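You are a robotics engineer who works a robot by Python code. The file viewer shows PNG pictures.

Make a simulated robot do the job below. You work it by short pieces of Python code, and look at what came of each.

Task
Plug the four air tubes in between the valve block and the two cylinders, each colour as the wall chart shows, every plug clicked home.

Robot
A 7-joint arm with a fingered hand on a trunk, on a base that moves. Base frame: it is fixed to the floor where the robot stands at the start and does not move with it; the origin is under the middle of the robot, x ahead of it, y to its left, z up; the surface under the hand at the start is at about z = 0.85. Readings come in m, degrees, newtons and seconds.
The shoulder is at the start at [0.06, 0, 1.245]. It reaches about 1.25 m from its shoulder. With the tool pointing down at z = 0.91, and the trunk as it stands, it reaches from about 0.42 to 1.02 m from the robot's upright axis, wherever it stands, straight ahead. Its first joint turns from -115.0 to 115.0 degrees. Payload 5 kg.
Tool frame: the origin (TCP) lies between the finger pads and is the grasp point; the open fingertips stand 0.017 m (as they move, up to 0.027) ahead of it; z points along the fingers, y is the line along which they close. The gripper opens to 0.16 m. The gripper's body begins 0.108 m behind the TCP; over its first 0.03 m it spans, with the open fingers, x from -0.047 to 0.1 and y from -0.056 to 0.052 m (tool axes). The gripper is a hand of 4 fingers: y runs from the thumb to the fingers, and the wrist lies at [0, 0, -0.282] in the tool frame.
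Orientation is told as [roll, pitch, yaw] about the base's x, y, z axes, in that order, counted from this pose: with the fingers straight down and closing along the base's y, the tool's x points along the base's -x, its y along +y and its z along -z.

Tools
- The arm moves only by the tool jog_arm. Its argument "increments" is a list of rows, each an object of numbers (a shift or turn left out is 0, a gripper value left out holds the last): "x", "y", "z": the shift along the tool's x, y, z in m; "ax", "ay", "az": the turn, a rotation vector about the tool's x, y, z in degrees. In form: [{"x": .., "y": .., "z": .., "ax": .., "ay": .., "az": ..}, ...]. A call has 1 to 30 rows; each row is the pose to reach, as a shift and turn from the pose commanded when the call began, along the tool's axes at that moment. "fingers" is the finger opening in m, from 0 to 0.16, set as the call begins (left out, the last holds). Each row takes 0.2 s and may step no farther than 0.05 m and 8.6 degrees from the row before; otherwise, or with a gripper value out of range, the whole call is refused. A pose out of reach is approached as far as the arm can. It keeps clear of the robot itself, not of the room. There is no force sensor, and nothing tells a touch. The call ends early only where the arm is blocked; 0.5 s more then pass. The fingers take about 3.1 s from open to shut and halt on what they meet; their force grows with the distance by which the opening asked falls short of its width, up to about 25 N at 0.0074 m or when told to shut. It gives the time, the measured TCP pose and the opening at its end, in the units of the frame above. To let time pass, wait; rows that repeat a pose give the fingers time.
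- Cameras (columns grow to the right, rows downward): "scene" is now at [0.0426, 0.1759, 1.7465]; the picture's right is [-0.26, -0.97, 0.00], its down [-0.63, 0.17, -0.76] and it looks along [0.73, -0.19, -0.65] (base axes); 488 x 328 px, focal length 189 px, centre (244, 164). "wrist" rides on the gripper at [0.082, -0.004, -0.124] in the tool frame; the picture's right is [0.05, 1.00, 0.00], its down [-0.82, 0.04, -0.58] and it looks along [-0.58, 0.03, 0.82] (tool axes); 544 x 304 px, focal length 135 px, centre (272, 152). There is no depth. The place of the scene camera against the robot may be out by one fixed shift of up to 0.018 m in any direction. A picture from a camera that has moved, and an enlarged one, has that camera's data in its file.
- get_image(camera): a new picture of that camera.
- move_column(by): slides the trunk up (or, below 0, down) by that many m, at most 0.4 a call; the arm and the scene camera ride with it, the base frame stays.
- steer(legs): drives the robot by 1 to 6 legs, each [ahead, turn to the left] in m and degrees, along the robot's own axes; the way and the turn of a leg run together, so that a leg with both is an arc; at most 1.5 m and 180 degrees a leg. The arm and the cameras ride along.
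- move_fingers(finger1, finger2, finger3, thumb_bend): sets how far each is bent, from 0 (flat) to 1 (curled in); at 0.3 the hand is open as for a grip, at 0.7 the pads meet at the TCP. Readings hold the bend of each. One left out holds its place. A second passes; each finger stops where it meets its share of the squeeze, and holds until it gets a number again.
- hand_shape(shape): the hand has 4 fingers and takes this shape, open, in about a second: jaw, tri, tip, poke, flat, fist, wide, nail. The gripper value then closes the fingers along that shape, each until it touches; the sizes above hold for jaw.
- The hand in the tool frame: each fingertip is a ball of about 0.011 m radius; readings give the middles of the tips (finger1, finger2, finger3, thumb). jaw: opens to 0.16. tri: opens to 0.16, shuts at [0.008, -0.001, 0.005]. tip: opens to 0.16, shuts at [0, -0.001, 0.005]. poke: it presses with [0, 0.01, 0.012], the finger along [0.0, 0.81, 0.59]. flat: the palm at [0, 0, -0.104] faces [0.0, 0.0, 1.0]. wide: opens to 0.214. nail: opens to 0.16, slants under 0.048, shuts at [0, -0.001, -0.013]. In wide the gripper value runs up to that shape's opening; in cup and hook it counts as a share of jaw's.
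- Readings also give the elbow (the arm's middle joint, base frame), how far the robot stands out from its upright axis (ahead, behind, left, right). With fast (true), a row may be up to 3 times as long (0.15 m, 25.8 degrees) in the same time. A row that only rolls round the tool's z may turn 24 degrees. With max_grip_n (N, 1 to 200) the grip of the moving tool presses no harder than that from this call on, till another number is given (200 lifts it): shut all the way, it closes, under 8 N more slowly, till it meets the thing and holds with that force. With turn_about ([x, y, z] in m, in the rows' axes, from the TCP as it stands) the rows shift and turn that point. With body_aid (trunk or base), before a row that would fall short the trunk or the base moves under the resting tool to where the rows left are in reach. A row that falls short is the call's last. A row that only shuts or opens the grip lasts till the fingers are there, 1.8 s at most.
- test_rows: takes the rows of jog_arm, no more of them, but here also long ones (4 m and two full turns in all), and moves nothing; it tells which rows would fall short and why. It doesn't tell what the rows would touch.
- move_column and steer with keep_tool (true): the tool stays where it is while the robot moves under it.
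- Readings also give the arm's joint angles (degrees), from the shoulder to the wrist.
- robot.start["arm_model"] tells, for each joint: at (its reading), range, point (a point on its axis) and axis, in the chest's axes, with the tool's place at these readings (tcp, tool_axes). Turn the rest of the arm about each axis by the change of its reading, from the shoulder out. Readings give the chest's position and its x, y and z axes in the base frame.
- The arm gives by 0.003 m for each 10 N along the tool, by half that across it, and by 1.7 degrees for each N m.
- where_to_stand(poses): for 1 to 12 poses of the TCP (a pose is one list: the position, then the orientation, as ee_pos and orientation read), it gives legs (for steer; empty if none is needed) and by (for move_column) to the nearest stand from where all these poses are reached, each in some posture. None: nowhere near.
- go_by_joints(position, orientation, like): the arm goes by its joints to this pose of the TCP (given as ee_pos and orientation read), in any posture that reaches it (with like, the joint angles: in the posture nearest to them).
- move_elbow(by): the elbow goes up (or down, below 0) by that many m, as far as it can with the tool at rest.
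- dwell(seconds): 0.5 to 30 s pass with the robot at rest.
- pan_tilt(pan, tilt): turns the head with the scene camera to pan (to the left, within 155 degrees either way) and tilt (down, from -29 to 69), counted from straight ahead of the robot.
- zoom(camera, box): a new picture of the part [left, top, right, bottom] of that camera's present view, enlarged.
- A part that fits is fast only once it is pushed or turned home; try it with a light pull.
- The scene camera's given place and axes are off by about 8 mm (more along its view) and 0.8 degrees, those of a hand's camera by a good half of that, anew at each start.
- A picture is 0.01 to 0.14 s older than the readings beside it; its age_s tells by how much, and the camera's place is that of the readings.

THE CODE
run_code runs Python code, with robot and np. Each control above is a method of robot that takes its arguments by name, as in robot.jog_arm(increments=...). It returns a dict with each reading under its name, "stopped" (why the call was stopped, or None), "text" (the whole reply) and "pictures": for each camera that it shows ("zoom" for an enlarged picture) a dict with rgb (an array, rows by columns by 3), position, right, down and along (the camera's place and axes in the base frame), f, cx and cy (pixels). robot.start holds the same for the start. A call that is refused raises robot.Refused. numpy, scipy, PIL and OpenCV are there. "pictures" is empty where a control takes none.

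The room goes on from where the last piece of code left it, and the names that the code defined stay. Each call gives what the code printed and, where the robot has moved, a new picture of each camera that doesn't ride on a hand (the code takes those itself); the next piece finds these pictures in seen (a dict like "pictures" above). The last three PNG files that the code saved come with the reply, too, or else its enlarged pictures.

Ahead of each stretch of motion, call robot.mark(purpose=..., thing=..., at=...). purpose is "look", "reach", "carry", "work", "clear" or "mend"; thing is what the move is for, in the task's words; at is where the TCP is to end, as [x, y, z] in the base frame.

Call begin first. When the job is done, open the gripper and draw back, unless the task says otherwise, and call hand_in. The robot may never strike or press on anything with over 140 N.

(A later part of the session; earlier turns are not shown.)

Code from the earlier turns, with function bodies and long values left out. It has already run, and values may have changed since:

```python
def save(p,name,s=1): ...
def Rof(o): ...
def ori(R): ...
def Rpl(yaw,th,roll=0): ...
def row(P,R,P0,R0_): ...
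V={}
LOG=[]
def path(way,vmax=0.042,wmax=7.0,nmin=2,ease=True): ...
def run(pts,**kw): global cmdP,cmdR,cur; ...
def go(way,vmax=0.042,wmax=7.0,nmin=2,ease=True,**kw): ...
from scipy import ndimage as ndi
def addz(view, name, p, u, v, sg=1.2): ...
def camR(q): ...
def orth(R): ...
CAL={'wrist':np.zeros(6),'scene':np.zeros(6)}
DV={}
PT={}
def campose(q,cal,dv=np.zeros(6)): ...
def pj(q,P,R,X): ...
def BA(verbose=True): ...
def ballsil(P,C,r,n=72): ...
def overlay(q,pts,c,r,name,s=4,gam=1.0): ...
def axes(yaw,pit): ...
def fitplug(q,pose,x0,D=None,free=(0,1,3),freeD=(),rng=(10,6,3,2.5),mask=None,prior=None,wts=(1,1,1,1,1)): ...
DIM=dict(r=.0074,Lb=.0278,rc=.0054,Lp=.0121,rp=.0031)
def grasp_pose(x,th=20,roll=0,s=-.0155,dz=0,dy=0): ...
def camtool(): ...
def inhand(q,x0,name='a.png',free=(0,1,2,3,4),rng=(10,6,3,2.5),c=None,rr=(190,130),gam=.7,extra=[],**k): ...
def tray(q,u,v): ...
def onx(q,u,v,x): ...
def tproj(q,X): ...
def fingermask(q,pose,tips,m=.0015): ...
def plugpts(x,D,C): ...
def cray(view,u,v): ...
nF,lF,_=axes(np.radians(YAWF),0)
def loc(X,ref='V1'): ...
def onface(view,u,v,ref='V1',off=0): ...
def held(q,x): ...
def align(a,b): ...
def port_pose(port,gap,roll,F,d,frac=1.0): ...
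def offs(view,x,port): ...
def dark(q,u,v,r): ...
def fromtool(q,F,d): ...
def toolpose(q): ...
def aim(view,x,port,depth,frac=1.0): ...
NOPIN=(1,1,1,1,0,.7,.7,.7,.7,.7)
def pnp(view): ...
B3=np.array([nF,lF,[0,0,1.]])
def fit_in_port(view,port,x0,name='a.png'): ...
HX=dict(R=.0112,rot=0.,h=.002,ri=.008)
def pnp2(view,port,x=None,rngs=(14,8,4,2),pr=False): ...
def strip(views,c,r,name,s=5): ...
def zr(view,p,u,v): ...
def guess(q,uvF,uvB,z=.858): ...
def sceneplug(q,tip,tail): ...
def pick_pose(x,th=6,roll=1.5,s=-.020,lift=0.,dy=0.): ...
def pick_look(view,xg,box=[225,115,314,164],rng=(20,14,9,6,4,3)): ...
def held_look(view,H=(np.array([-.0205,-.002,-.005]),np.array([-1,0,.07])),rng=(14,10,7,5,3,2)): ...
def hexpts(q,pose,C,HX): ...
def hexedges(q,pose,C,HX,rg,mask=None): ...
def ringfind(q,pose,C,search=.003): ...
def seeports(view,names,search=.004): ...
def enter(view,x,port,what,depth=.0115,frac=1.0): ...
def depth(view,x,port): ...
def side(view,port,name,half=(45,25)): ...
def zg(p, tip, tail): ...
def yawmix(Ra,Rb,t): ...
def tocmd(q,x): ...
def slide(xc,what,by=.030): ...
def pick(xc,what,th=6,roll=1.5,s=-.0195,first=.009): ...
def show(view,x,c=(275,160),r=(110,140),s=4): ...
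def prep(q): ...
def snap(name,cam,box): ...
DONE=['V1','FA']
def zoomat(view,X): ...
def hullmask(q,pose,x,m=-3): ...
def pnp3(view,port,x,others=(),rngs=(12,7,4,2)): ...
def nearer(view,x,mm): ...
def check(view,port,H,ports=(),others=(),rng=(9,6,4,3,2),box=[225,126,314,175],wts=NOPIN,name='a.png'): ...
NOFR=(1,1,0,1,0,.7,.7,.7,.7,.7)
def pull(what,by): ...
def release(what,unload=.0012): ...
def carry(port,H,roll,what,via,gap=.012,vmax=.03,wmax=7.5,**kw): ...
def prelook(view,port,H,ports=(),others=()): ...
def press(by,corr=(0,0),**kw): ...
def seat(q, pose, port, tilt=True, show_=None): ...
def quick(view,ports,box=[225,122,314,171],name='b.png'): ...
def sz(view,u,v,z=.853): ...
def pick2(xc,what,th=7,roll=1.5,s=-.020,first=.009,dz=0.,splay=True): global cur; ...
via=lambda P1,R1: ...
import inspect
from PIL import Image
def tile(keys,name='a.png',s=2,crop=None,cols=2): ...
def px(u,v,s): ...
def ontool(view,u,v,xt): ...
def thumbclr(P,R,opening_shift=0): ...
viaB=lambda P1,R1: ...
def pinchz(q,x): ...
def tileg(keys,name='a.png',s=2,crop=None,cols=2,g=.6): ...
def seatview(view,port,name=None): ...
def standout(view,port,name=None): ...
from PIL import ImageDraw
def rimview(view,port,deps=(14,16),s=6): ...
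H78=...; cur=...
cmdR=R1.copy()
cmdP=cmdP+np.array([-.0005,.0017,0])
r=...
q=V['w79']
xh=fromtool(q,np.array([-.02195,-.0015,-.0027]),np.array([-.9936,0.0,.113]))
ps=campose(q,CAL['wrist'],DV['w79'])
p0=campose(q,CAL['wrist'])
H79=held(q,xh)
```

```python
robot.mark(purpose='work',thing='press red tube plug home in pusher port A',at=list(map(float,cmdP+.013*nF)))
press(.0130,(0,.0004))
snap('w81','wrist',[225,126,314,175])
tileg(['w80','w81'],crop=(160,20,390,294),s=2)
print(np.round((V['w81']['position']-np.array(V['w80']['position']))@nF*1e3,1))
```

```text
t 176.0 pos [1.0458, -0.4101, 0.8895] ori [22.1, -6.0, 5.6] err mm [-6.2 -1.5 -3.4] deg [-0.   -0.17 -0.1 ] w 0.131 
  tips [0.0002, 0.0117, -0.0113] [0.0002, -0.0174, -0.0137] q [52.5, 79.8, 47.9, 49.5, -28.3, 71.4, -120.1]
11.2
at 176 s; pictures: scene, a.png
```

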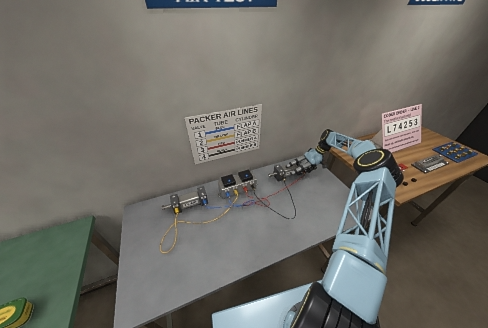

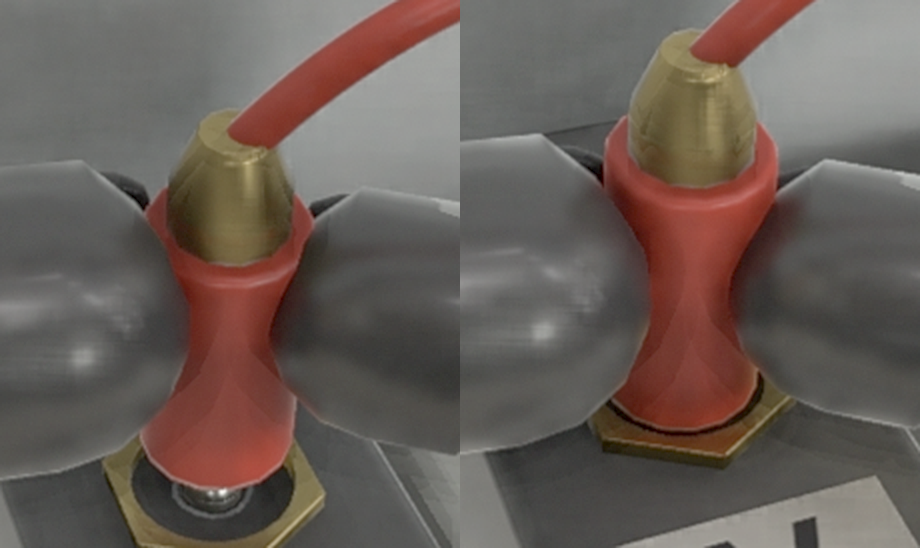

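```python
print([ (k,np.round(V[k]['position'],4).tolist(),round(V[k]['tips'][1][1]-V[k]['tips'][3][1],4)) for k in V if k[0]=='w' and k[1:].isdigit() and 13<=int(k[1:])<=21])
tileg(['w18','w19','w20','w45','w46','w47'],crop=(160,20,390,294),s=2,cols=3)
standout('w81','PA','b.png')
for P,R,c in LOG:
    if 0.96<P[0]<0.99 and .08<P[1]<.11 and P[2]<.91: print(c['time_s'],np.round(B3@(P-PT['V1'])*1e3,1),np.round(B3@(np.array(c['ee_pos'])-PT['V1'])*1e3,1),c['orientation'],c['width'],c['shape'])
```

```text
[('w13', [0.9005, 0.0205, 1.0005], np.float64(0.0303)), ('w14', [0.9039, 0.0199, 1.0011], np.float64(0.0305)), ('w15', [0.9064, 0.0215, 1.0017], np.float64(0.0305)), ('w16', [0.8796, 0.033, 0.984], np.float64(0.0447)), ('w17', [0.8907, 0.0342, 0.9887], np.float64(0.0286)), ('w18', [0.8928, 0.0337, 0.9878], np.float64(0.0286)), ('w19', [0.8916, 0.0322, 0.9875], np.float64(0.0286)), ('w20', [0.8955, 0.034, 0.9876], np.float64(0.0286)), ('w21', [0.8955, 0.034, 0.9876], np.float64(0.0286))]
w81 PA depth 18.8 score 14 hex 12 [-1.3 -2.3] w 0.0291
b.png origin 116 30 scale 2
24.9 [-25.4   5.6  -2.2] [-25.1   6.3  -2.7] [27.7, 1.1, 11.8] 0.0082 nail
25.6 [-25.4   5.6  -2.2] [-25.    6.2  -2.5] [27.7, 1.1, 11.7] 0.0064 nail
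26.6 [-20.4   5.6  -1.4] [-22.1   4.2  -3.7] [27.8, 1.2, 11.8] 0.0051 nail
27.5 [-15.4   6.1   0.1] [-18.2   4.8  -1.7] [28.0, 1.2, 11.1] 0.0047 nail
29.4 [-24.9  10.  -10.1] [-24.5   9.5 -10.3] [28.1, -5.5, 4.4] 0.0225 nail
30.0 [-24.   12.2 -13.1] [-23.9  11.4 -15.2] [28.2, -5.3, 4.4] 0.0224 nail
31.5 [-24.   12.2 -13.1] [-24.1  11.4 -15.5] [28.2, -5.3, 4.4] 0.0085 nail
32.8 [-18.8  11.2 -10.9] [-23.8   9.9 -13.3] [27.8, -0.7, 6.4] 0.008 nail
33.5 [-15.8  11.2 -10.9] [-23.1   9.9 -13.7] [27.8, -0.7, 6.3] 0.0081 nail
34.1 [-22.6  11.2 -11.9] [-24.2  10.2 -13.1] [27.8, -0.9, 6.2] 0.0081 nail
35.1 [-15.4  11.2 -12.3] [-20.7  10.5 -13.2] [27.8, -0.8, 6.2] 0.0081 nail
35.9 [-21.4  11.2 -12.3] [-20.7  10.4 -14.6] [27.8, -0.9, 6.2] 0.008 nail
36.6 [-20.2  11.2 -12.3] [-20.4  12.  -12.3] [27.8, -0.8, 6.3] 0.0102 nail
100.1 [-24.4   2.3   2. ] [-33.3   2.   -0.4] [3.2, -21.4, 6.9] 0.0083 tip
100.8 [-24.1   3.1   5.2] [-34.1   1.6   0.4] [3.2, -21.3, 6.9] 0.0083 tip
at 176 s; pictures: a.png, b.png
```

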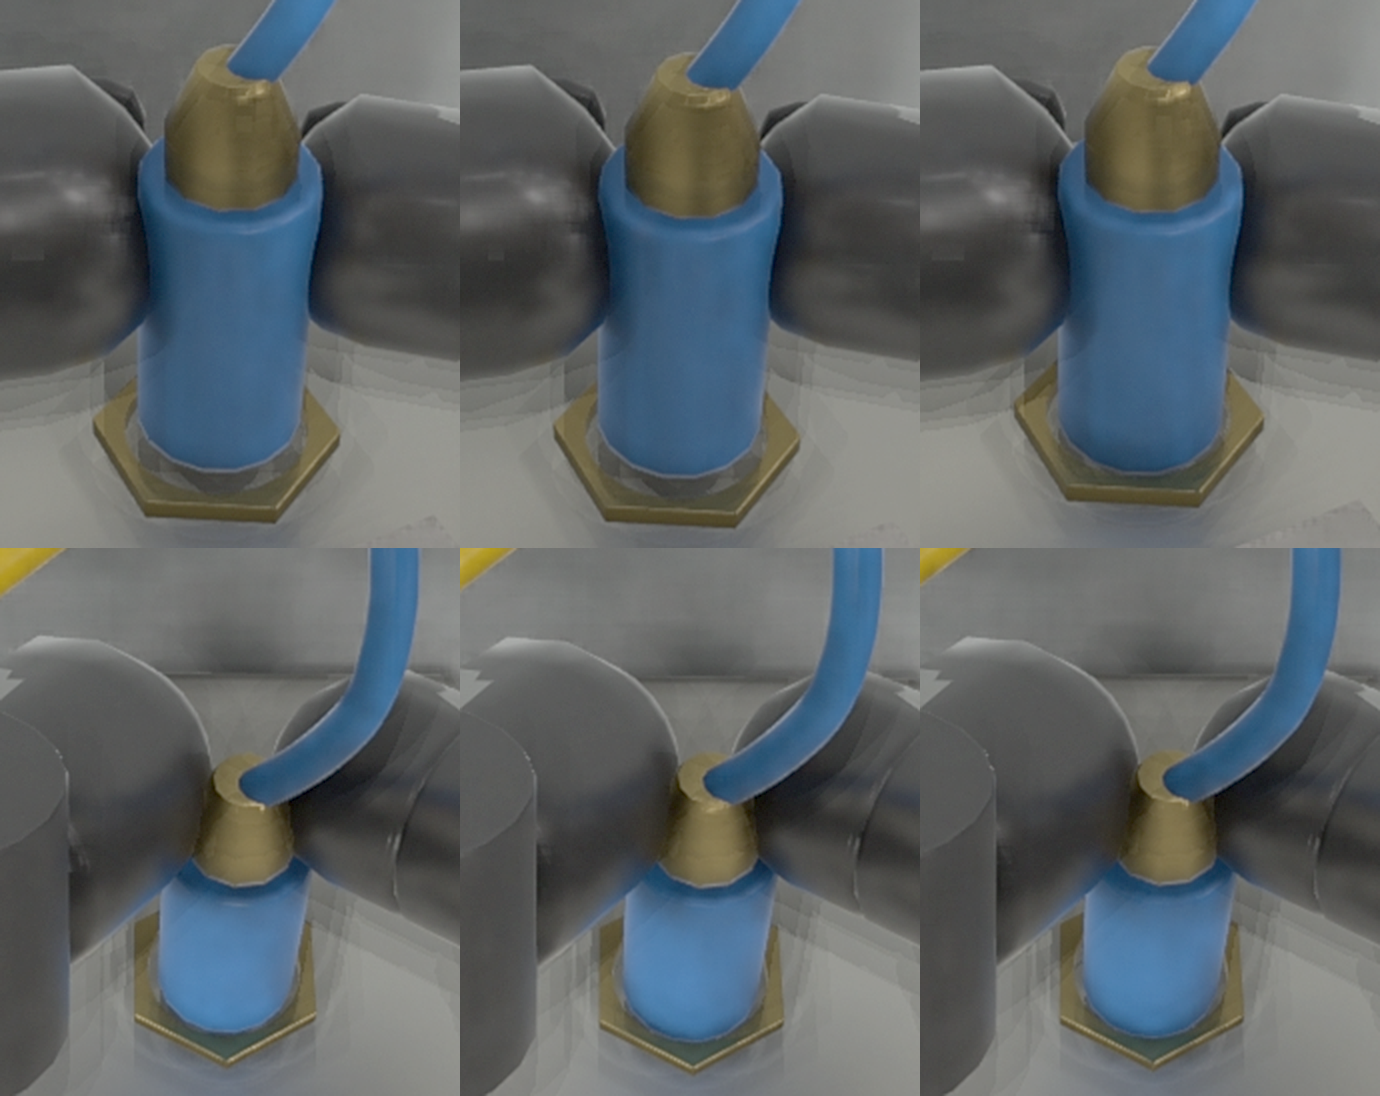

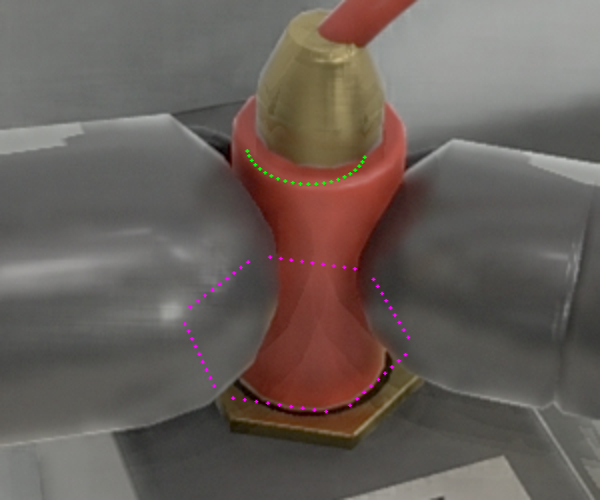

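```python
q=V['w18'];x=inhand(q,fromtool(q,[-.021,-.002,-.014],[-1,0,.02]),name='a.png',rng=(14,10,7,5,3,2),wts=NOPIN)
Hd=(np.array([-.0225,-.0018,-.0140]),np.array([-.9962,0,.087]))
def PApose(depth,roll,H):
    P,R=port_pose('PA',-depth,roll,*H);return P+np.array([.0012,.0010,.0014])@B3,R
Pd,Rd=PApose(.0145,36,Hd)
print(np.round(B3@(Pd-cmdP)*1e3,1),ori(Rd))
for nm,t in (('f3 curled',[-.0303,.0975,.0038]),('f3 splayed',[-.0305,.126,-.016]),('f1 curled',[.0302,.097,.0037]),('thumb j1',[0,-.043,-.026]),('thumb j2',[0,-.068,-.058])):
    print(nm,np.round(B3@(Pd+Rd@np.array(t)-PT['PA'])*1e3,1))
print(robot.test_rows(increments=[row(P,R,cmdP,cmdR) for P,R in ((Pd,Rd),(Pd+.012*nF,Rd))])['text'])
for n,(u,v),z in (('body top front edge',(1215,165),.925),('body top front edge',(1215,165),.92),('body top front edge',(1215,165),.915),('B top front',(1100,200),.934)):
    p=sz('s78',*px(u,v,2),z=z);print(n,z,np.round(B3@(p-PT['PA'])*1e3,1))
```

```text
plug [0.9898 0.0973 0.8944] [ 7.7  -0.16] 53 57 0.43
 tip 1 [-19.7  12.2   4. ] tip 3 [-20.1 -13.7  -8.2]
 in tool [-20.   -1.1 -14.6] [-0.9995  0.0144  0.0271]
a.png origin 82 38 scale 3
[-9.8  7.6 -8.3] [36.1036 -4.0361  5.1315]
f3 curled [ 9.2 91.4 46. ]
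f3 splayed [  7.7 102.8  78.7]
f1 curled [-51.1  94.   41.5]
thumb j1 [-23.6 -38.2 -14.7]
thumb j2 [-26.3 -77.2  -3.6]
every row is in reach
fingertips at the last pose, as now bent (base frame): [[1.007, -0.312, 0.969], [1.05, -0.398, 0.901], [1.066, -0.306, 0.973], [1.053, -0.422, 0.885]]
body top front edge 0.925 [13.3 76.4 29.9]
body top front edge 0.92 [17.6 72.7 24.9]
body top front edge 0.915 [22.  68.9 19.9]
B top front 0.934 [  5.2 153.2  38.9]
at 176 s; pictures: scene, a.png
```

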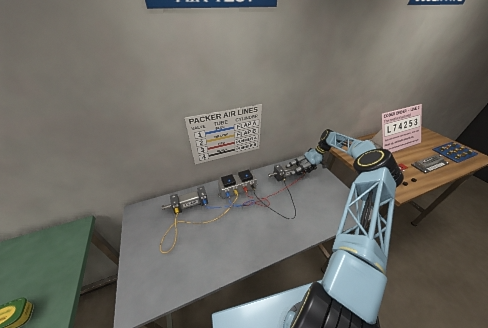

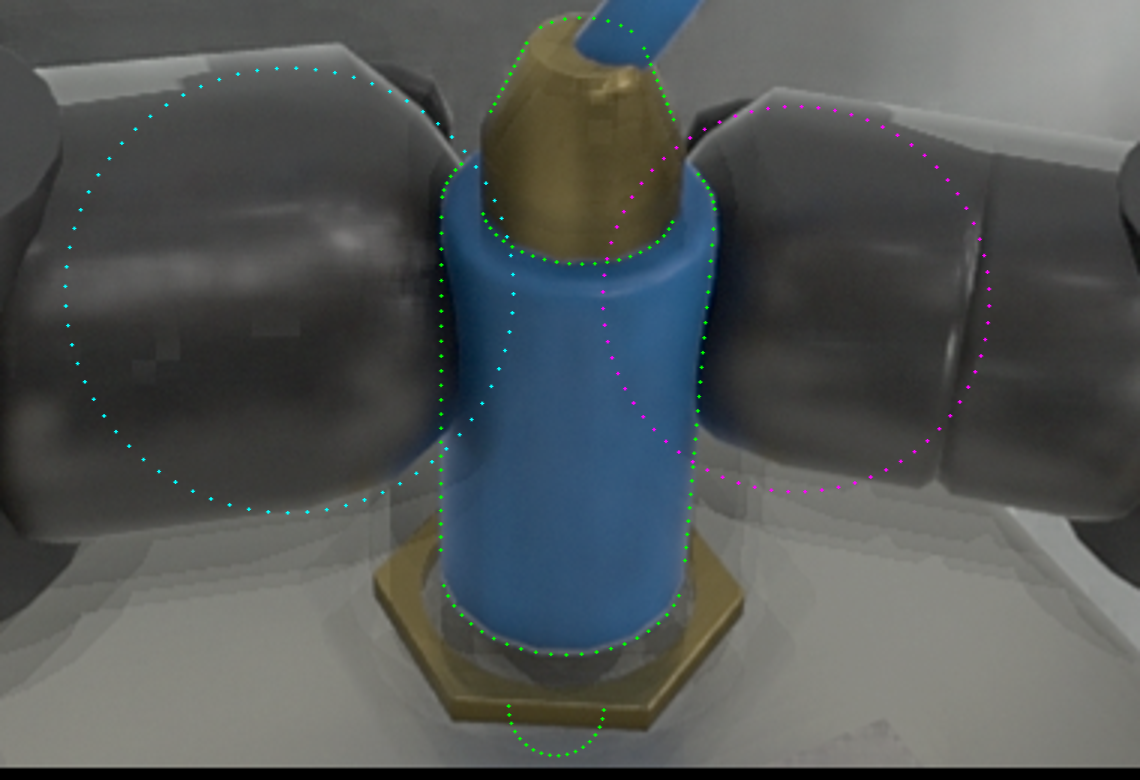

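```python
Hd=(np.array([-.0225,-.0018,-.0120]),np.array([-.9962,0,.087]))
Pd,Rd=PApose(.0145,37,Hd)
robot.mark(purpose='mend',thing='grip the red tube plug anew at pusher port A',at=list(map(float,Pd)))
go([(cmdP-.005*nF,cmdR)],vmax=.004)
p0,r0=cmdP.copy(),cmdR.copy()
pts=[(p0,r0)]*3+path([(Pd,Rd)],vmax=.004,wmax=5)
run(pts,fingers=.0225)
x82=check('w82','PA',Hd,wts=NOPIN,box=[225,126,314,175],rng=(14,10,7,5,3,2))
```

```text
t 176.5 pos [1.0455, -0.4098, 0.8894] ori [22.1, -6.2, 5.6] err mm [-1.6 -0.5 -3.5] deg [ 0.02 -0.37 -0.1 ] w 0.1313 
  tips [0.0002, 0.0117, -0.0113] [0.0002, -0.0174, -0.0137] q [52.7, 79.6, 47.9, 50.1, -28.2, 71.0, -120.0]
t 179.4 pos [1.0385, -0.4043, 0.8861] ori [37.1, -4.3, 5.2] err mm [-2.8 -0.8 -0.4] deg [ 0.02 -0.31  0.14] w 0.0229 
  tips [0.0, 0.0223, -0.012] [0.0003, -0.0242, -0.0129] q [48.2, 89.8, 51.5, 28.2, -21.6, 90.7, -126.9]
plug [ 1.0637 -0.4102  0.8931] [6.92 0.7 ] 121 128 0.4
 tip 1 [-24.7  19.5  14.1] tip 3 [-24.4 -18.2 -13.1]
 in tool [-24.3  -2.1 -10.7] [-0.9975 -0.0134  0.069 ]
w82 dv [ 0.47  0.02  0.72  0.   -0.01  0.01] hex n [27] rms [0.79]
tool-cmd [-1.5 -0.5 -1.7]
tip - hole (in, left, up) mm [16.06  0.65 -1.04] angle (left, up) [-1.14  0.71]
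depth on axis 14.4
a.png origin 116 95 scale 3
at 179 s; pictures: scene, a.png
```

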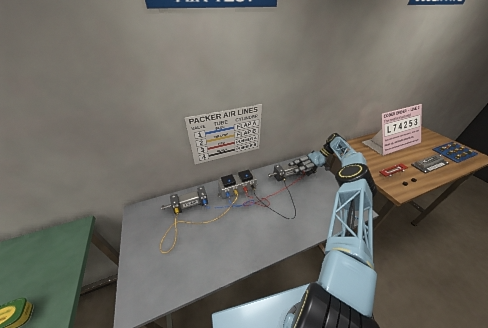

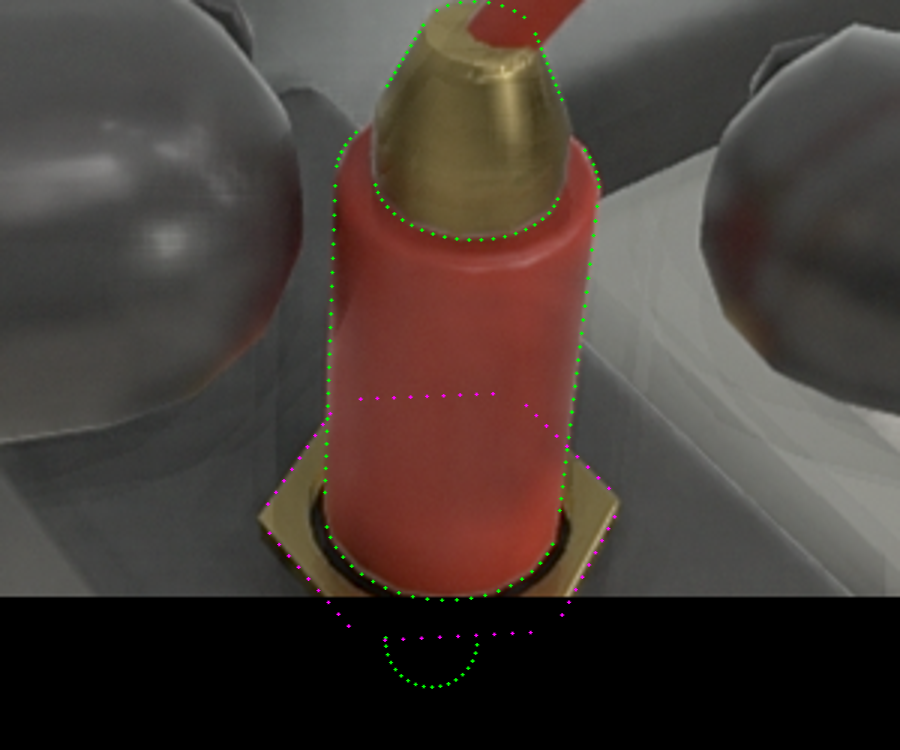

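```python
robot.mark(purpose='work',thing='press red tube plug home in pusher port A',at=list(map(float,cmdP+.009*nF)))
run([(cmdP,cmdR)],fingers=0.0,max_grip_n=25)
print(cur['bend'],cur['fingertips'])
snap('w83','wrist',[225,130,314,179])
press(.0090,(0,0))
print(cur['bend'],cur['fingertips'])
snap('w84','wrist',[225,130,314,179])
tileg(['w83','w84'],crop=(160,20,390,294),s=2)
print(np.round((V['w84']['position']-np.array(V['w83']['position']))@nF*1e3,1))
```

```text
t 181.6 pos [1.0389, -0.4043, 0.8861] ori [37.1, -4.2, 5.2] err mm [-2.4 -0.8 -0.4] deg [ 0.01 -0.22  0.14] w 0.0091 
  tips [-0.0005, 0.013, -0.0129] [0.0002, -0.018, -0.0151] q [48.1, 89.8, 51.5, 28.1, -21.6, 90.9, -126.9]
[0.2, 0.74, 0.16, 0.58] [[0.0303, 0.1028, 0.0011], [-0.0005, 0.013, -0.0129], [-0.0294, 0.1085, -0.0013], [0.0002, -0.018, -0.0151]]
t 183.4 pos [1.0427, -0.4043, 0.8847] ori [37.0, -4.3, 5.0] err mm [-7.5 -2.1 -1.8] deg [-0.08 -0.32 -0.07] w 0.0088 
  tips [-0.0001, 0.0138, -0.0123] [0.0002, -0.018, -0.0151] q [46.7, 90.9, 51.4, 24.6, -21.5, 92.3, -127.4]
[0.27, 0.73, 0.25, 0.58] [[0.0302, 0.0958, 0.0051], [-0.0001, 0.0138, -0.0123], [-0.0299, 0.097, 0.0029], [0.0002, -0.018, -0.0151]]
2.8
at 183 s; pictures: scene, a.png
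```

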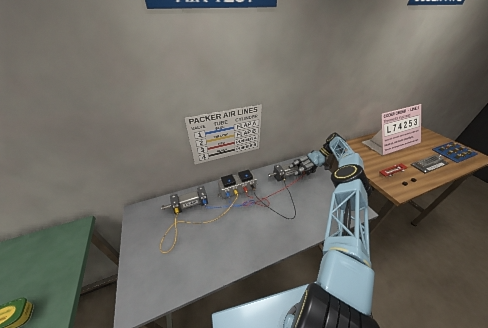

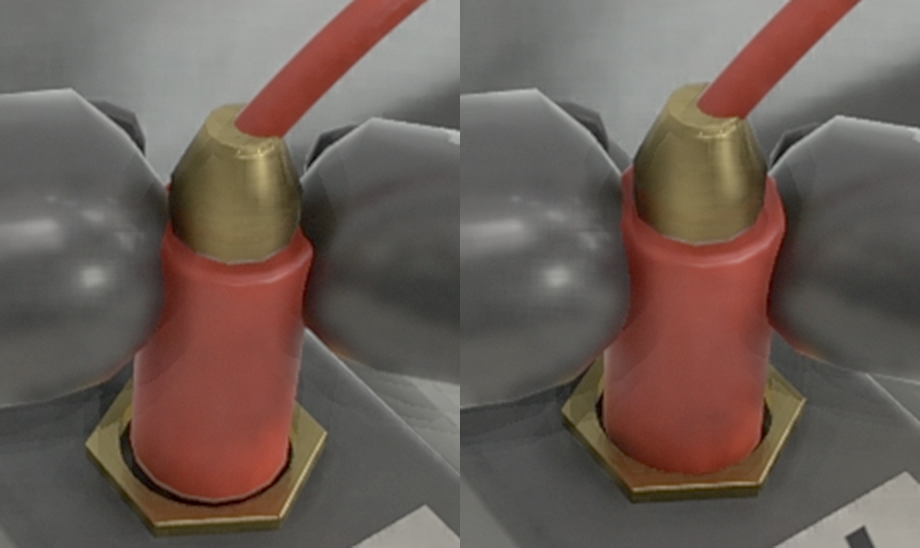

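```python
pull('red tube plug in pusher port A',.0088)
snap('w85','wrist',[225,130,314,179])
tileg(['w84','w85'],crop=(160,20,390,294),s=2)
print(np.round((V['w85']['position']-np.array(V['w84']['position']))@nF*1e3,1))
```

```text
t 184.3 pos [1.0431, -0.4037, 0.8853] ori [37.1, -4.3, 5.1] err mm [ 1.7 -0.3 -1.2] deg [ 0.02 -0.31  0.04] w 0.0088 
  tips [0.0005, 0.0128, -0.0116] [0.0002, -0.018, -0.0151] q [47.8, 90.0, 51.3, 27.3, -21.4, 91.1, -127.0]
-1.6
at 184 s; pictures: scene, a.png
```

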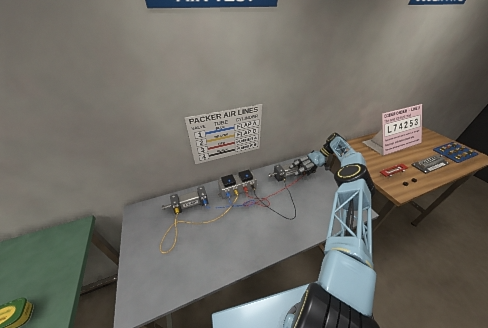

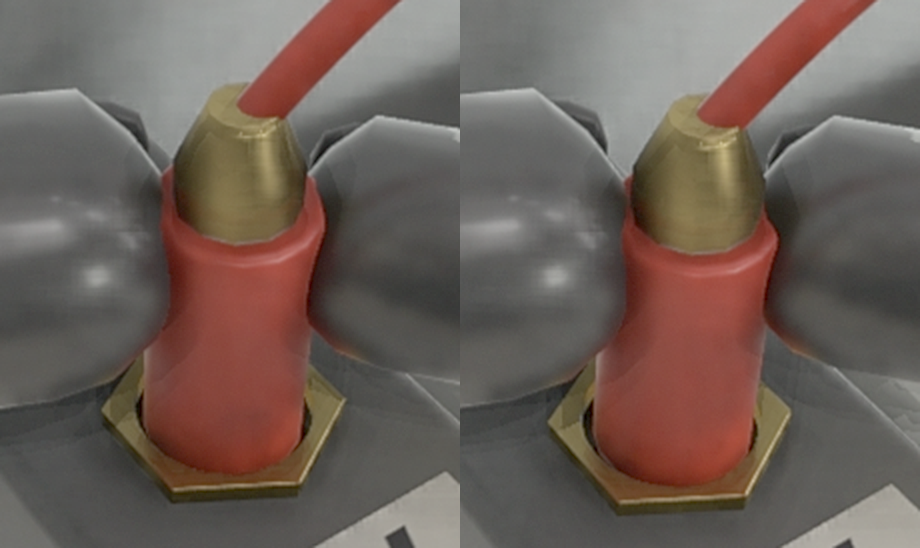

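```python
release('red tube plug in pusher port A',unload=.0025)
x86=check('w86','PA',Hd,wts=NOFR,box=[225,132,314,181],rng=(14,10,7,5,3,2),name='b.png')
standout('w86','PA')
o=Image.new('RGB',(1440,1080))
for i,(v,p) in enumerate((('w86','PA'),('w73','PB'))):
    a,b=rimview(v,p);o.paste(a,(0,540*i));o.paste(b,(720,540*i))
o.save('a.png')
```

```text
t 185.5 pos [1.0416, -0.4031, 0.8853] ori [37.0, -4.2, 5.1] err mm [-2.3 -0.  -1.2] deg [-0.08 -0.22  0.03] w 0.0222 
  tips [-0.0008, 0.0222, -0.0119] [0.0003, -0.025, -0.0138] q [47.4, 90.1, 51.3, 26.7, -21.4, 91.4, -127.0]
plug [ 1.066  -0.4122  0.8944] [4.89 1.32] 104 107 0.38
 tip 1 [-23.1  19.7  14.8] tip 3 [-22.6 -19.1 -12.1]
 in tool [-23.   -3.3 -11.1] [-0.9987 -0.0353  0.0373]
w86 dv [ 0.2   1.67  0.34 -0.   -0.01  0.01] hex n [32] rms [0.22]
tool-cmd [-0.9 -0.2 -0.3]
tip - hole (in, left, up) mm [17.99 -0.59  0.06] angle (left, up) [-3.17  1.32]
depth on axis 17.8
b.png origin 110 54 scale 3
w86 PA depth 16.3 score 15 hex 37 [0. 0.] w 0.047200000000000006
at 185 s; pictures: scene, b.png, a.png
```

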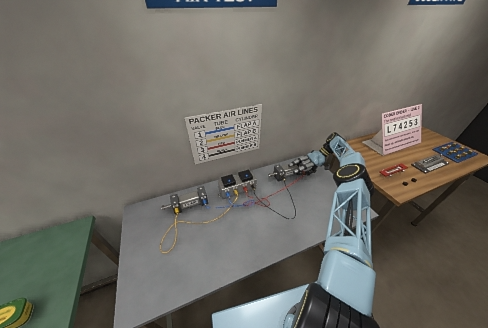

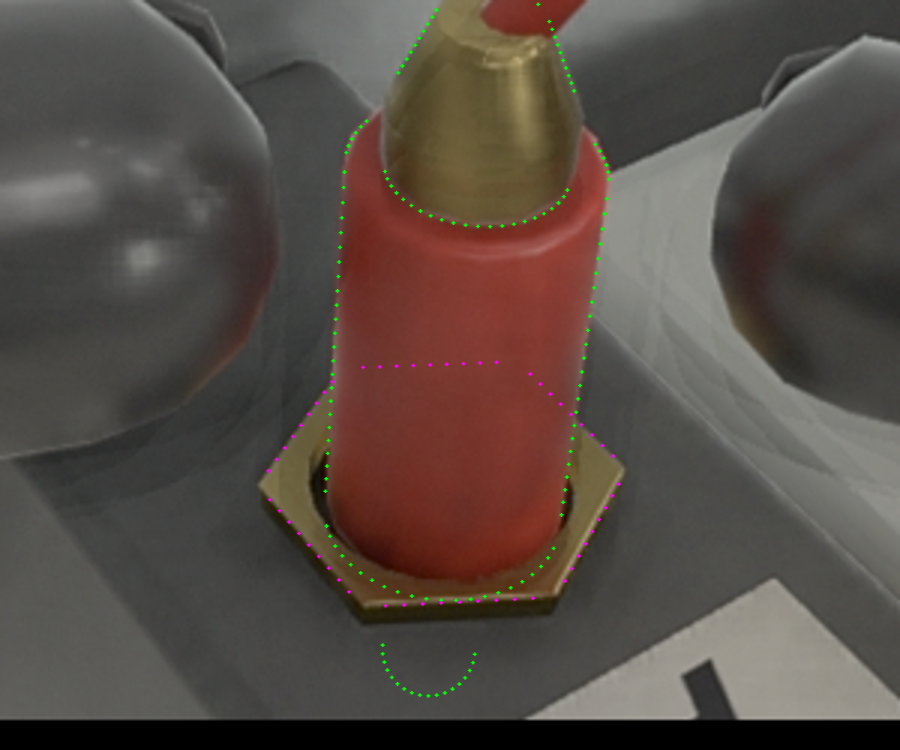

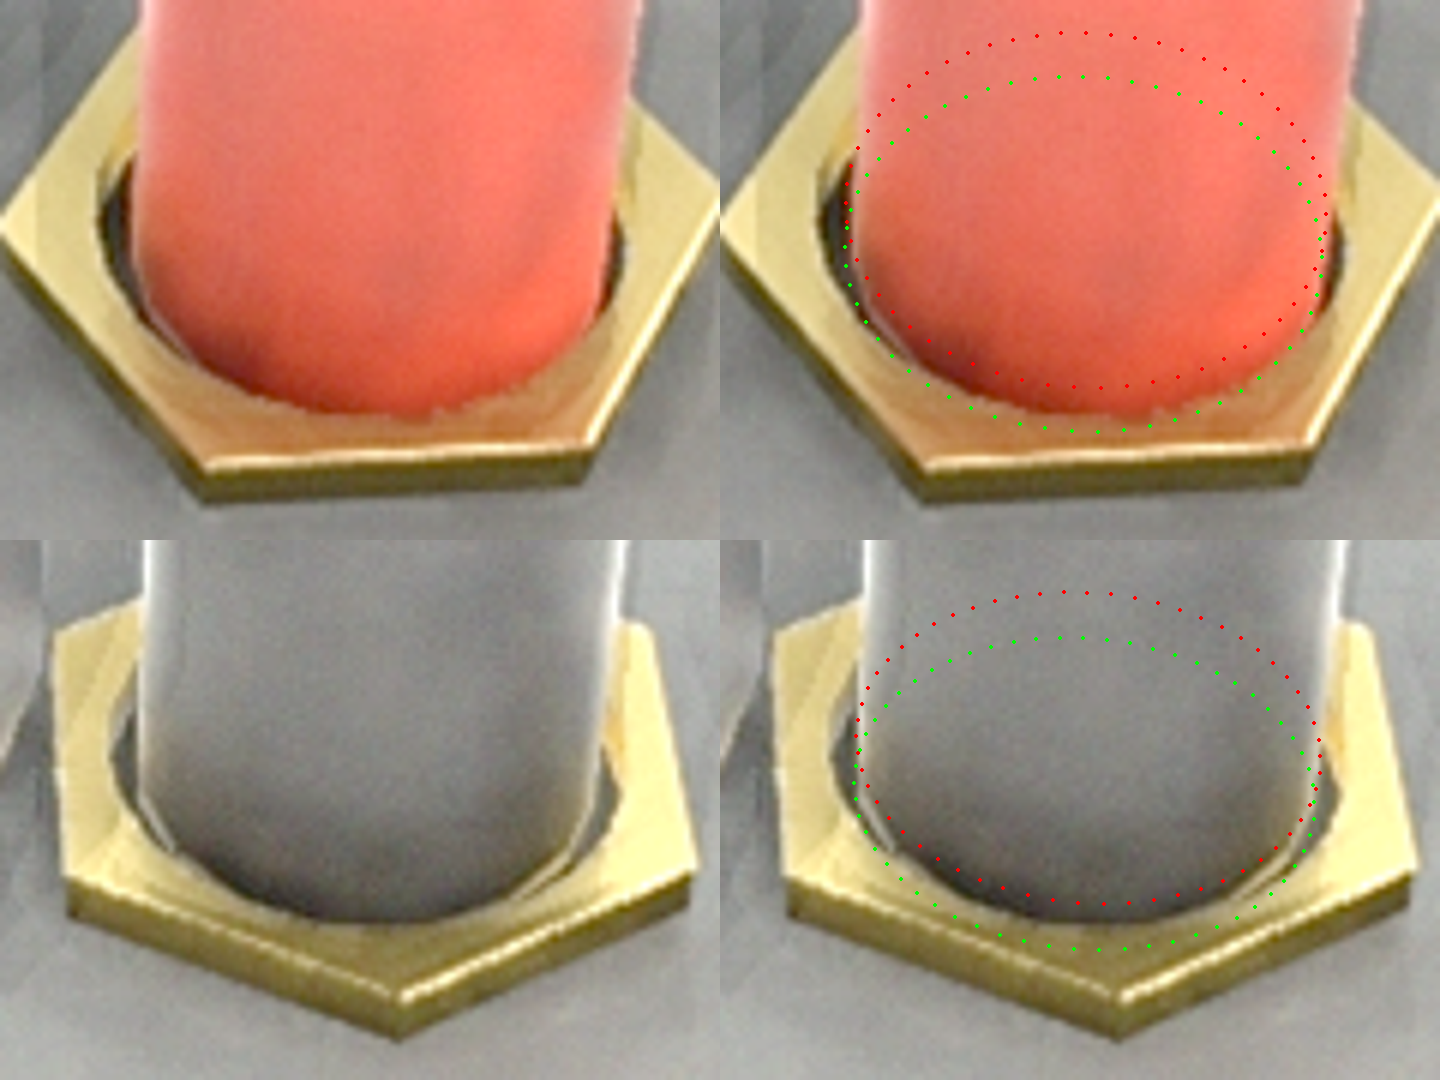

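```python
DONE.append('PA')
p1=cmdP-.012*nF-.026*cmdR[:,2]; p2=cmdP-.05*nF+[0,0,.07]
Pe=np.array([.955,-.35,1.02])
way=[(p1,cmdR),(p2,Rpl(8,4,27)),(Pe,Rpl(8,0,8))]
pts=path(way,vmax=.03,wmax=6)
r=robot.test_rows(increments=[row(P,R,cmdP,cmdR) for P,R in pts]);print(len(pts),r['text'])
if r['text'].startswith('every row'):
    robot.mark(purpose='clear',thing='hand clear of the tubes',at=list(map(float,Pe)))
    run(pts,fingers=.06)
    q=snap('w87','wrist',[225,128,314,177])
    Image.fromarray(q['full']).resize((1088,608),Image.LANCZOS).save('c.png')
```

```text
8 every row is in reach
fingertips at the last pose, as now bent (base frame): [[0.907, -0.242, 1.042], [0.95, -0.33, 1.034], [0.967, -0.237, 1.041], [0.957, -0.377, 1.03]]
t 188.4 pos [0.9528, -0.3497, 1.0192] ori [8.2, 0.1, 8.0] err mm [-2.2  0.3 -0.8] deg [ 0.18  0.13 -0.  ] w 0.06 
  tips [-0.0006, 0.0412, -0.0036] [-0.0005, -0.0425, -0.0047] q [57.5, 55.3, 45.6, 83.2, -33.7, 61.6, -104.6]
at 188 s; pictures: scene, c.png
```

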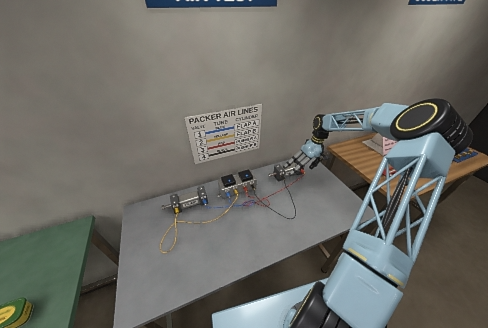

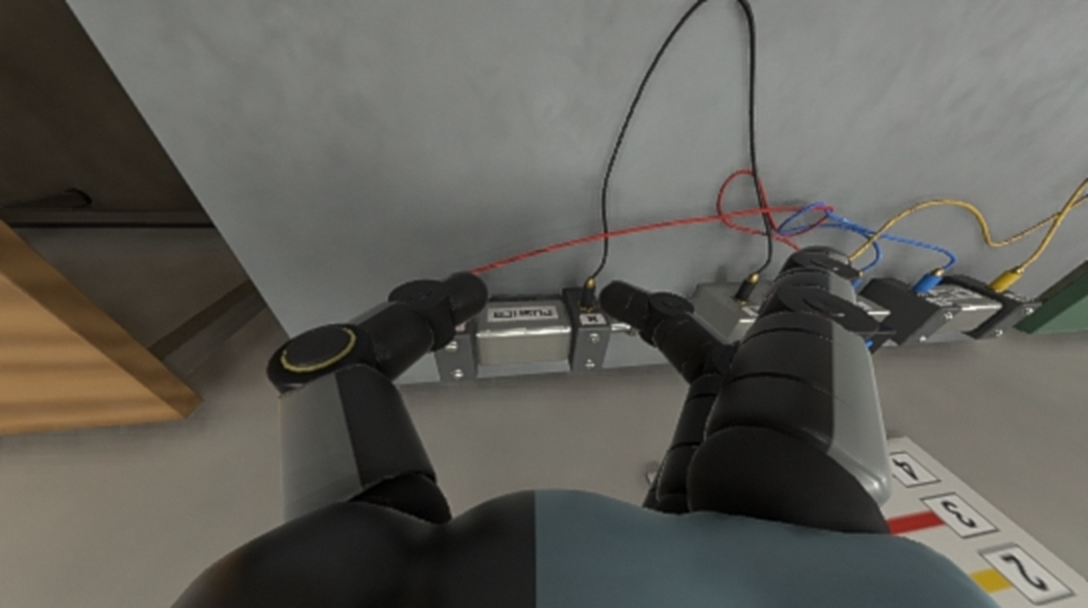

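```python
def zimg(cam,box,s,g=.65):
    r=robot.zoom(camera=cam,box=box);a=r['pictures']['zoom']['rgb']/255.
    return Image.fromarray((a**g*255).astype(np.uint8)).resize((a.shape[1]*s,a.shape[0]*s),Image.BICUBIC)
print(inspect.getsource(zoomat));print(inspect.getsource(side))
qs={p:zoomat('w87',PT[p]) for p in ('PB','V4','FA','FB')}
o=Image.new('RGB',(1440,1440))
for i,(p,q) in enumerate(qs.items()):
    ps=campose(q,CAL['wrist']);c=pj(q,*ps,PT[p]-.012*nF)[0];x0,y0=int(c[0]-72),int(c[1]-72)
    a=np.array(Image.fromarray(q['rgb'].astype(np.uint8)).crop((x0,y0,x0+144,y0+144)))/255.
    o.paste(Image.fromarray((a**.6*255).astype(np.uint8)).resize((720,720),Image.BICUBIC),((i%2)*720,(i//2)*720))
o.save('a.png')
q=snap('s87','scene',[150,105,335,262]);save(q,'b.png',2)
```

```text
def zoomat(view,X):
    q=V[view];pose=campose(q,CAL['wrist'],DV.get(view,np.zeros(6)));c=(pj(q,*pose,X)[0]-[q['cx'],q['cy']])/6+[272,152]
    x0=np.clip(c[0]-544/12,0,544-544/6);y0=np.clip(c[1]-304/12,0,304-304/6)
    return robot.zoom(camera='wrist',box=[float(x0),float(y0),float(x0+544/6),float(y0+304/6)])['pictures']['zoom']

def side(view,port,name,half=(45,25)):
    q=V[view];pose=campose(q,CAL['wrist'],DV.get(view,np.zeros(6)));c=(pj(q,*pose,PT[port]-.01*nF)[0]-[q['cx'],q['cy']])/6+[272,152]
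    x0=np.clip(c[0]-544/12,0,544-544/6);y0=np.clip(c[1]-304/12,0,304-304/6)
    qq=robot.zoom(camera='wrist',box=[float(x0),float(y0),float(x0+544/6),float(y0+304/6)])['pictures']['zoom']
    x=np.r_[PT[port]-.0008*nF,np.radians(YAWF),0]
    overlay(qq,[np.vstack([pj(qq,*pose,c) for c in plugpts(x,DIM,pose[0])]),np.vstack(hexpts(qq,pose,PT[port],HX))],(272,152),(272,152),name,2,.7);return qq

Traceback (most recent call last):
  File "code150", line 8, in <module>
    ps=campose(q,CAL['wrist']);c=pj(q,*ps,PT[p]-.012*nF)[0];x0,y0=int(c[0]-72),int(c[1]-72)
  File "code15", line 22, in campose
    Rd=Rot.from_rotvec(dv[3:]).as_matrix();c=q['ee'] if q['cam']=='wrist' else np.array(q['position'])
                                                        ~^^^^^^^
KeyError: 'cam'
at 188 s; pictures: 760_zoom.png, 761_zoom.png, 762_zoom.png
```

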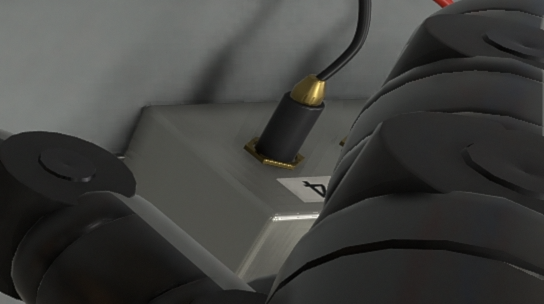

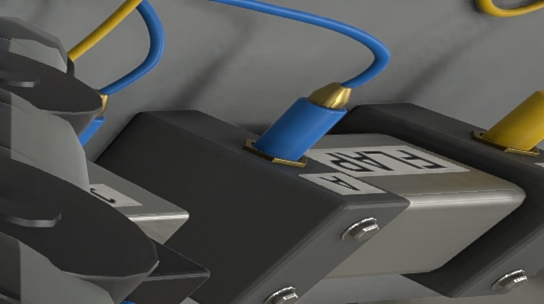

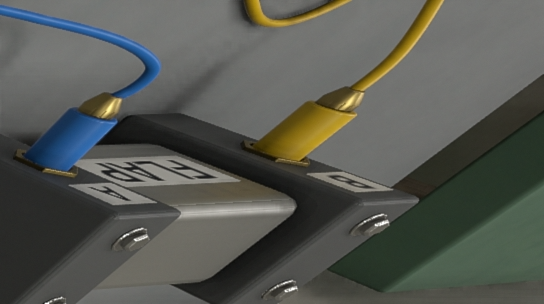

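```python
ps=campose(V['w87'],CAL['wrist'])
o=Image.new('RGB',(1440,1440))
for i,(p,q) in enumerate(qs.items()):
    c=pj(q,*ps,PT[p]-.016*nF)[0];x0,y0=int(c[0]-72),int(c[1]-72)
    a=np.array(Image.fromarray(q['rgb'].astype(np.uint8)).crop((x0,y0,x0+144,y0+144)))/255.
    im=Image.fromarray((a**.6*255).astype(np.uint8)).resize((720,720),Image.BICUBIC)
    try:
        cs=seat(q,ps,p,tilt=True);dr=ImageDraw.Draw(im)
        for cc,col in zip(cs,('lime','magenta')):
            for u,v in cc: u=(u-x0)*5;v=(v-y0)*5;dr.ellipse([u-1,v-1,u+1,v+1],fill=col)
    except Exception as e: print(p,repr(e))
    o.paste(im,((i%2)*720,(i//2)*720))
o.save('a.png')
q=snap('s87','scene',[150,105,335,262]);save(q,'b.png',2)
```

```text
PB hex shift [0.38 2.12] 24 depth 21.39 tilt [-1.12  3.48] rear [-21.62   3.65  -9.97] 96 0.41
V4 hex shift [-0.79  2.02] 22 depth 18.48 tilt [-11.63   9.92] rear [-23.1    6.1   -5.32] 90 0.49
FA hex shift [-5.56  3.94] 20 depth 15.80 tilt [-6.4   3.75] rear [-26.94   3.75  -2.29] 100 0.36
FB hex shift [-0.51 -0.92] 11 depth 18.56 tilt [-10.31   2.9 ] rear [-23.79  13.04  -1.58] 99 0.36
at 188 s; pictures: a.png
```

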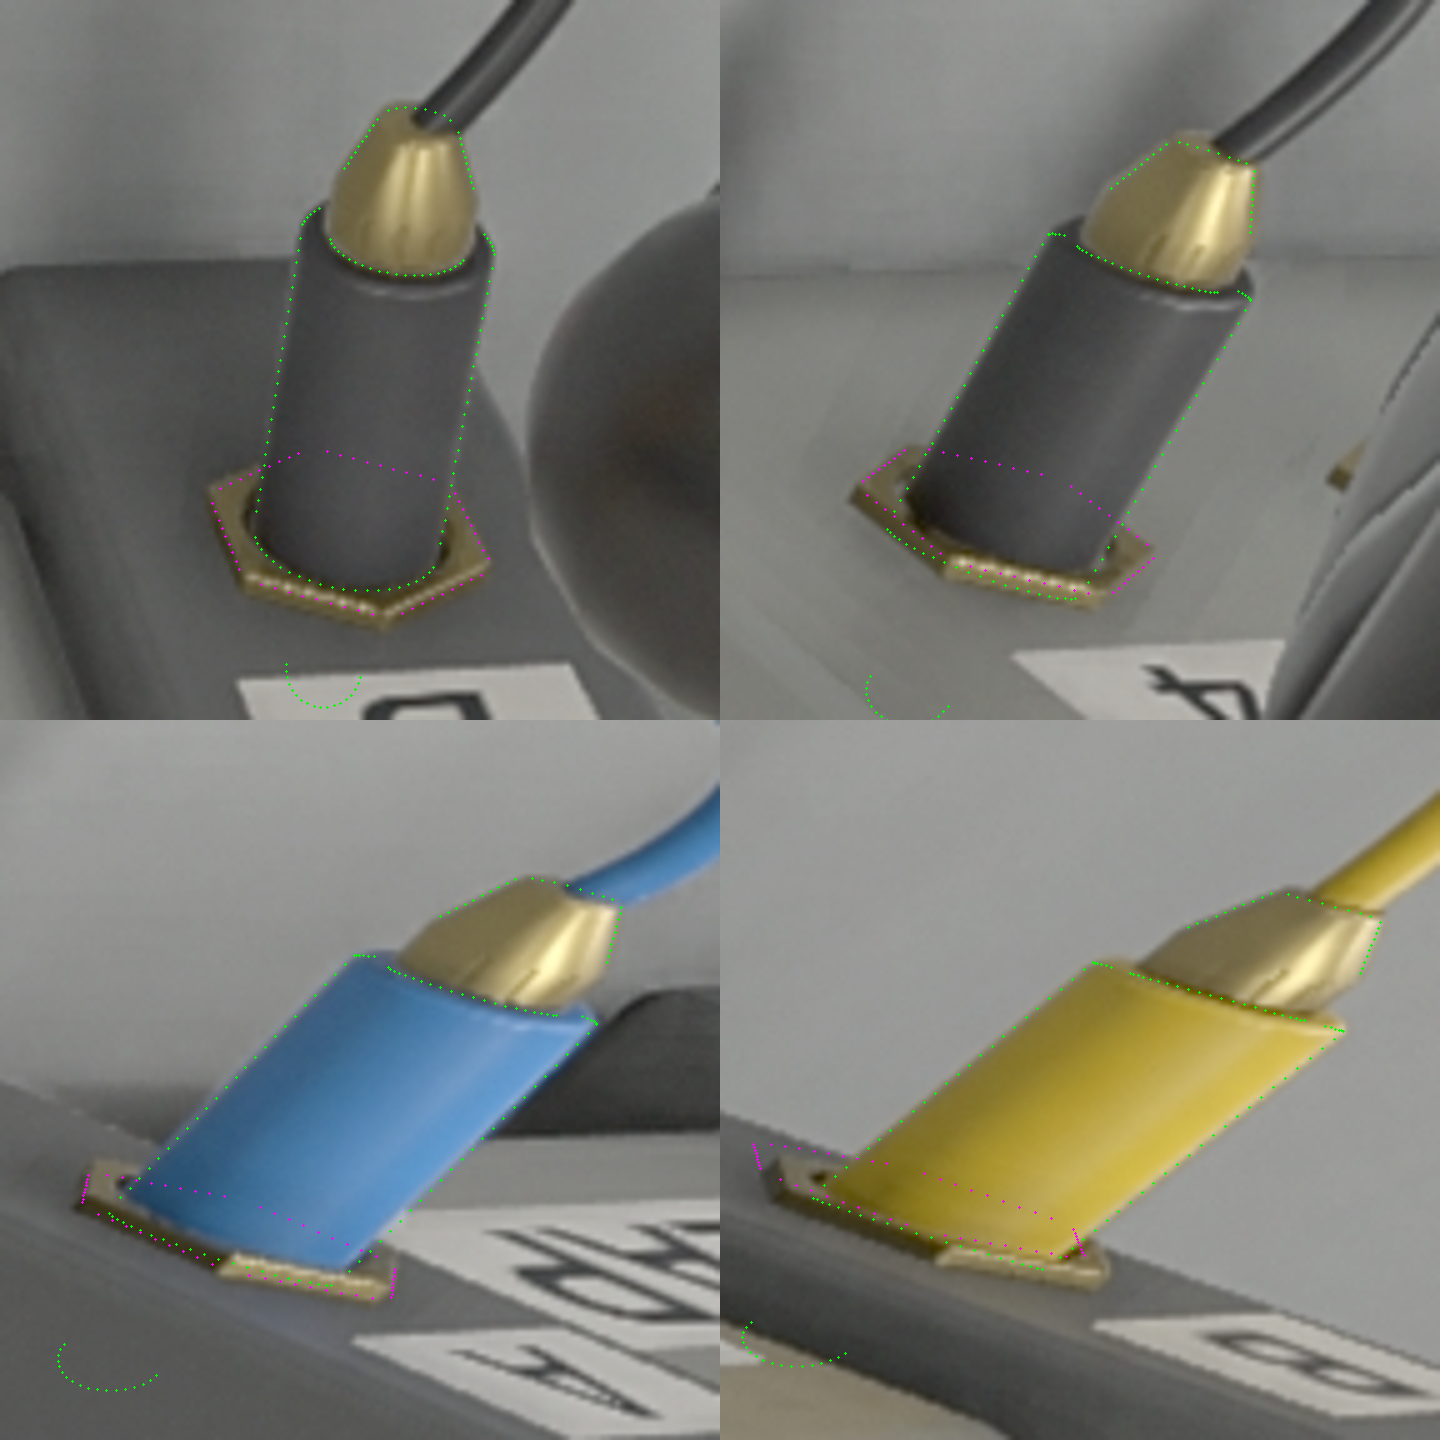

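```python
def prof(q,ps,port,name=None):
    C=PT[port];v=ps[0]-C;e=v-(v@nF)*nF;al=np.degrees(np.arctan2(np.linalg.norm(e),-v@nF));e/=np.linalg.norm(e);t=np.cross(nF,e)
    img=q['rgb'].astype(float)
    # lateral centring on the cone (brass mask)
    A=np.arange(-.045,.008,.00004)
    def samp(r,ang,off):
        P=C+off*t+np.outer(A,nF)+r*(np.cos(ang)*e+np.sin(ang)*t);U=pj(q,*ps,P)
        return np.stack([ndi.map_coordinates(img[...,k],[U[:,1]-.5,U[:,0]-.5],order=3,mode='nearest') for k in range(3)],-1)
    offs_=np.arange(-.016,.016,.00025)
    G=np.array([samp(.00526,0,o) for o in offs_])
    return al,e,t,A,offs_,G
import matplotlib
items=[('PB87',qs['PB'],ps,'PB'),('V4_87',qs['V4'],ps,'V4'),('FA87',qs['FA'],ps,'FA'),('FB87',qs['FB'],ps,'FB')]
for v,p in (('w73','PB'),('w66','V4'),('w57','V3'),('w86','PA'),('w82','PA')):
    items.append((p+v,V[v],campose(V[v],CAL['wrist'],DV[v]),p))
PR={}
o=Image.new('RGB',(9*200,1325))
for i,(n,q,ps_,p) in enumerate(items):
    PR[n]=prof(q,ps_,p);G=PR[n][-1];print(n,'view angle %.1f'%PR[n][0],np.round(B3@PR[n][1],2))
    a=(np.clip(G,0,255).transpose(1,0,2)/255)**.6*255
    o.paste(Image.fromarray(a.astype(np.uint8)).resize((200,1325),Image.BICUBIC),(200*i,0))
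o.save('a.png')
```

```text
Traceback (most recent call last):
  File "code152", line 12, in <module>
    import matplotlib
ModuleNotFoundError: No module named 'matplotlib'
at 188 s; pictures: none, as the robot has not moved
```

```python
items=[('PB87',qs['PB'],ps,'PB'),('V4_87',qs['V4'],ps,'V4'),('FA87',qs['FA'],ps,'FA'),('FB87',qs['FB'],ps,'FB')]
for v,p in (('w73','PB'),('w66','V4'),('w57','V3'),('w86','PA'),('w82','PA')):
    items.append((p+v,V[v],campose(V[v],CAL['wrist'],DV[v]),p))
PR={}
o=Image.new('RGB',(9*200,1325))
for i,(n,q,ps_,p) in enumerate(items):
    PR[n]=prof(q,ps_,p);G=PR[n][-1];print(n,'view angle %.1f'%PR[n][0],np.round(B3@PR[n][1],2))
    a=(np.clip(G,0,255).transpose(1,0,2)/255)**.6*255
    o.paste(Image.fromarray(a.astype(np.uint8)).resize((200,1325),Image.BICUBIC),(200*i,0))
o.save('a.png')
```

```text
PB87 view angle 55.4 [-0.   -0.36  0.93]
V4_87 view angle 64.9 [ 0.   -0.77  0.63]
FA87 view angle 74.1 [-0.   -0.92  0.38]
FB87 view angle 76.9 [-0.   -0.95  0.32]
PBw73 view angle 47.8 [-0.   -0.15  0.99]
V4w66 view angle 44.6 [-0.   -0.61  0.79]
V3w57 view angle 42.7 [ 0.   -0.64  0.77]
PAw86 view angle 42.5 [ 0.   -0.61  0.79]
PAw82 view angle 41.3 [ 0.   -0.62  0.78]
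at 188 s; pictures: a.png
```

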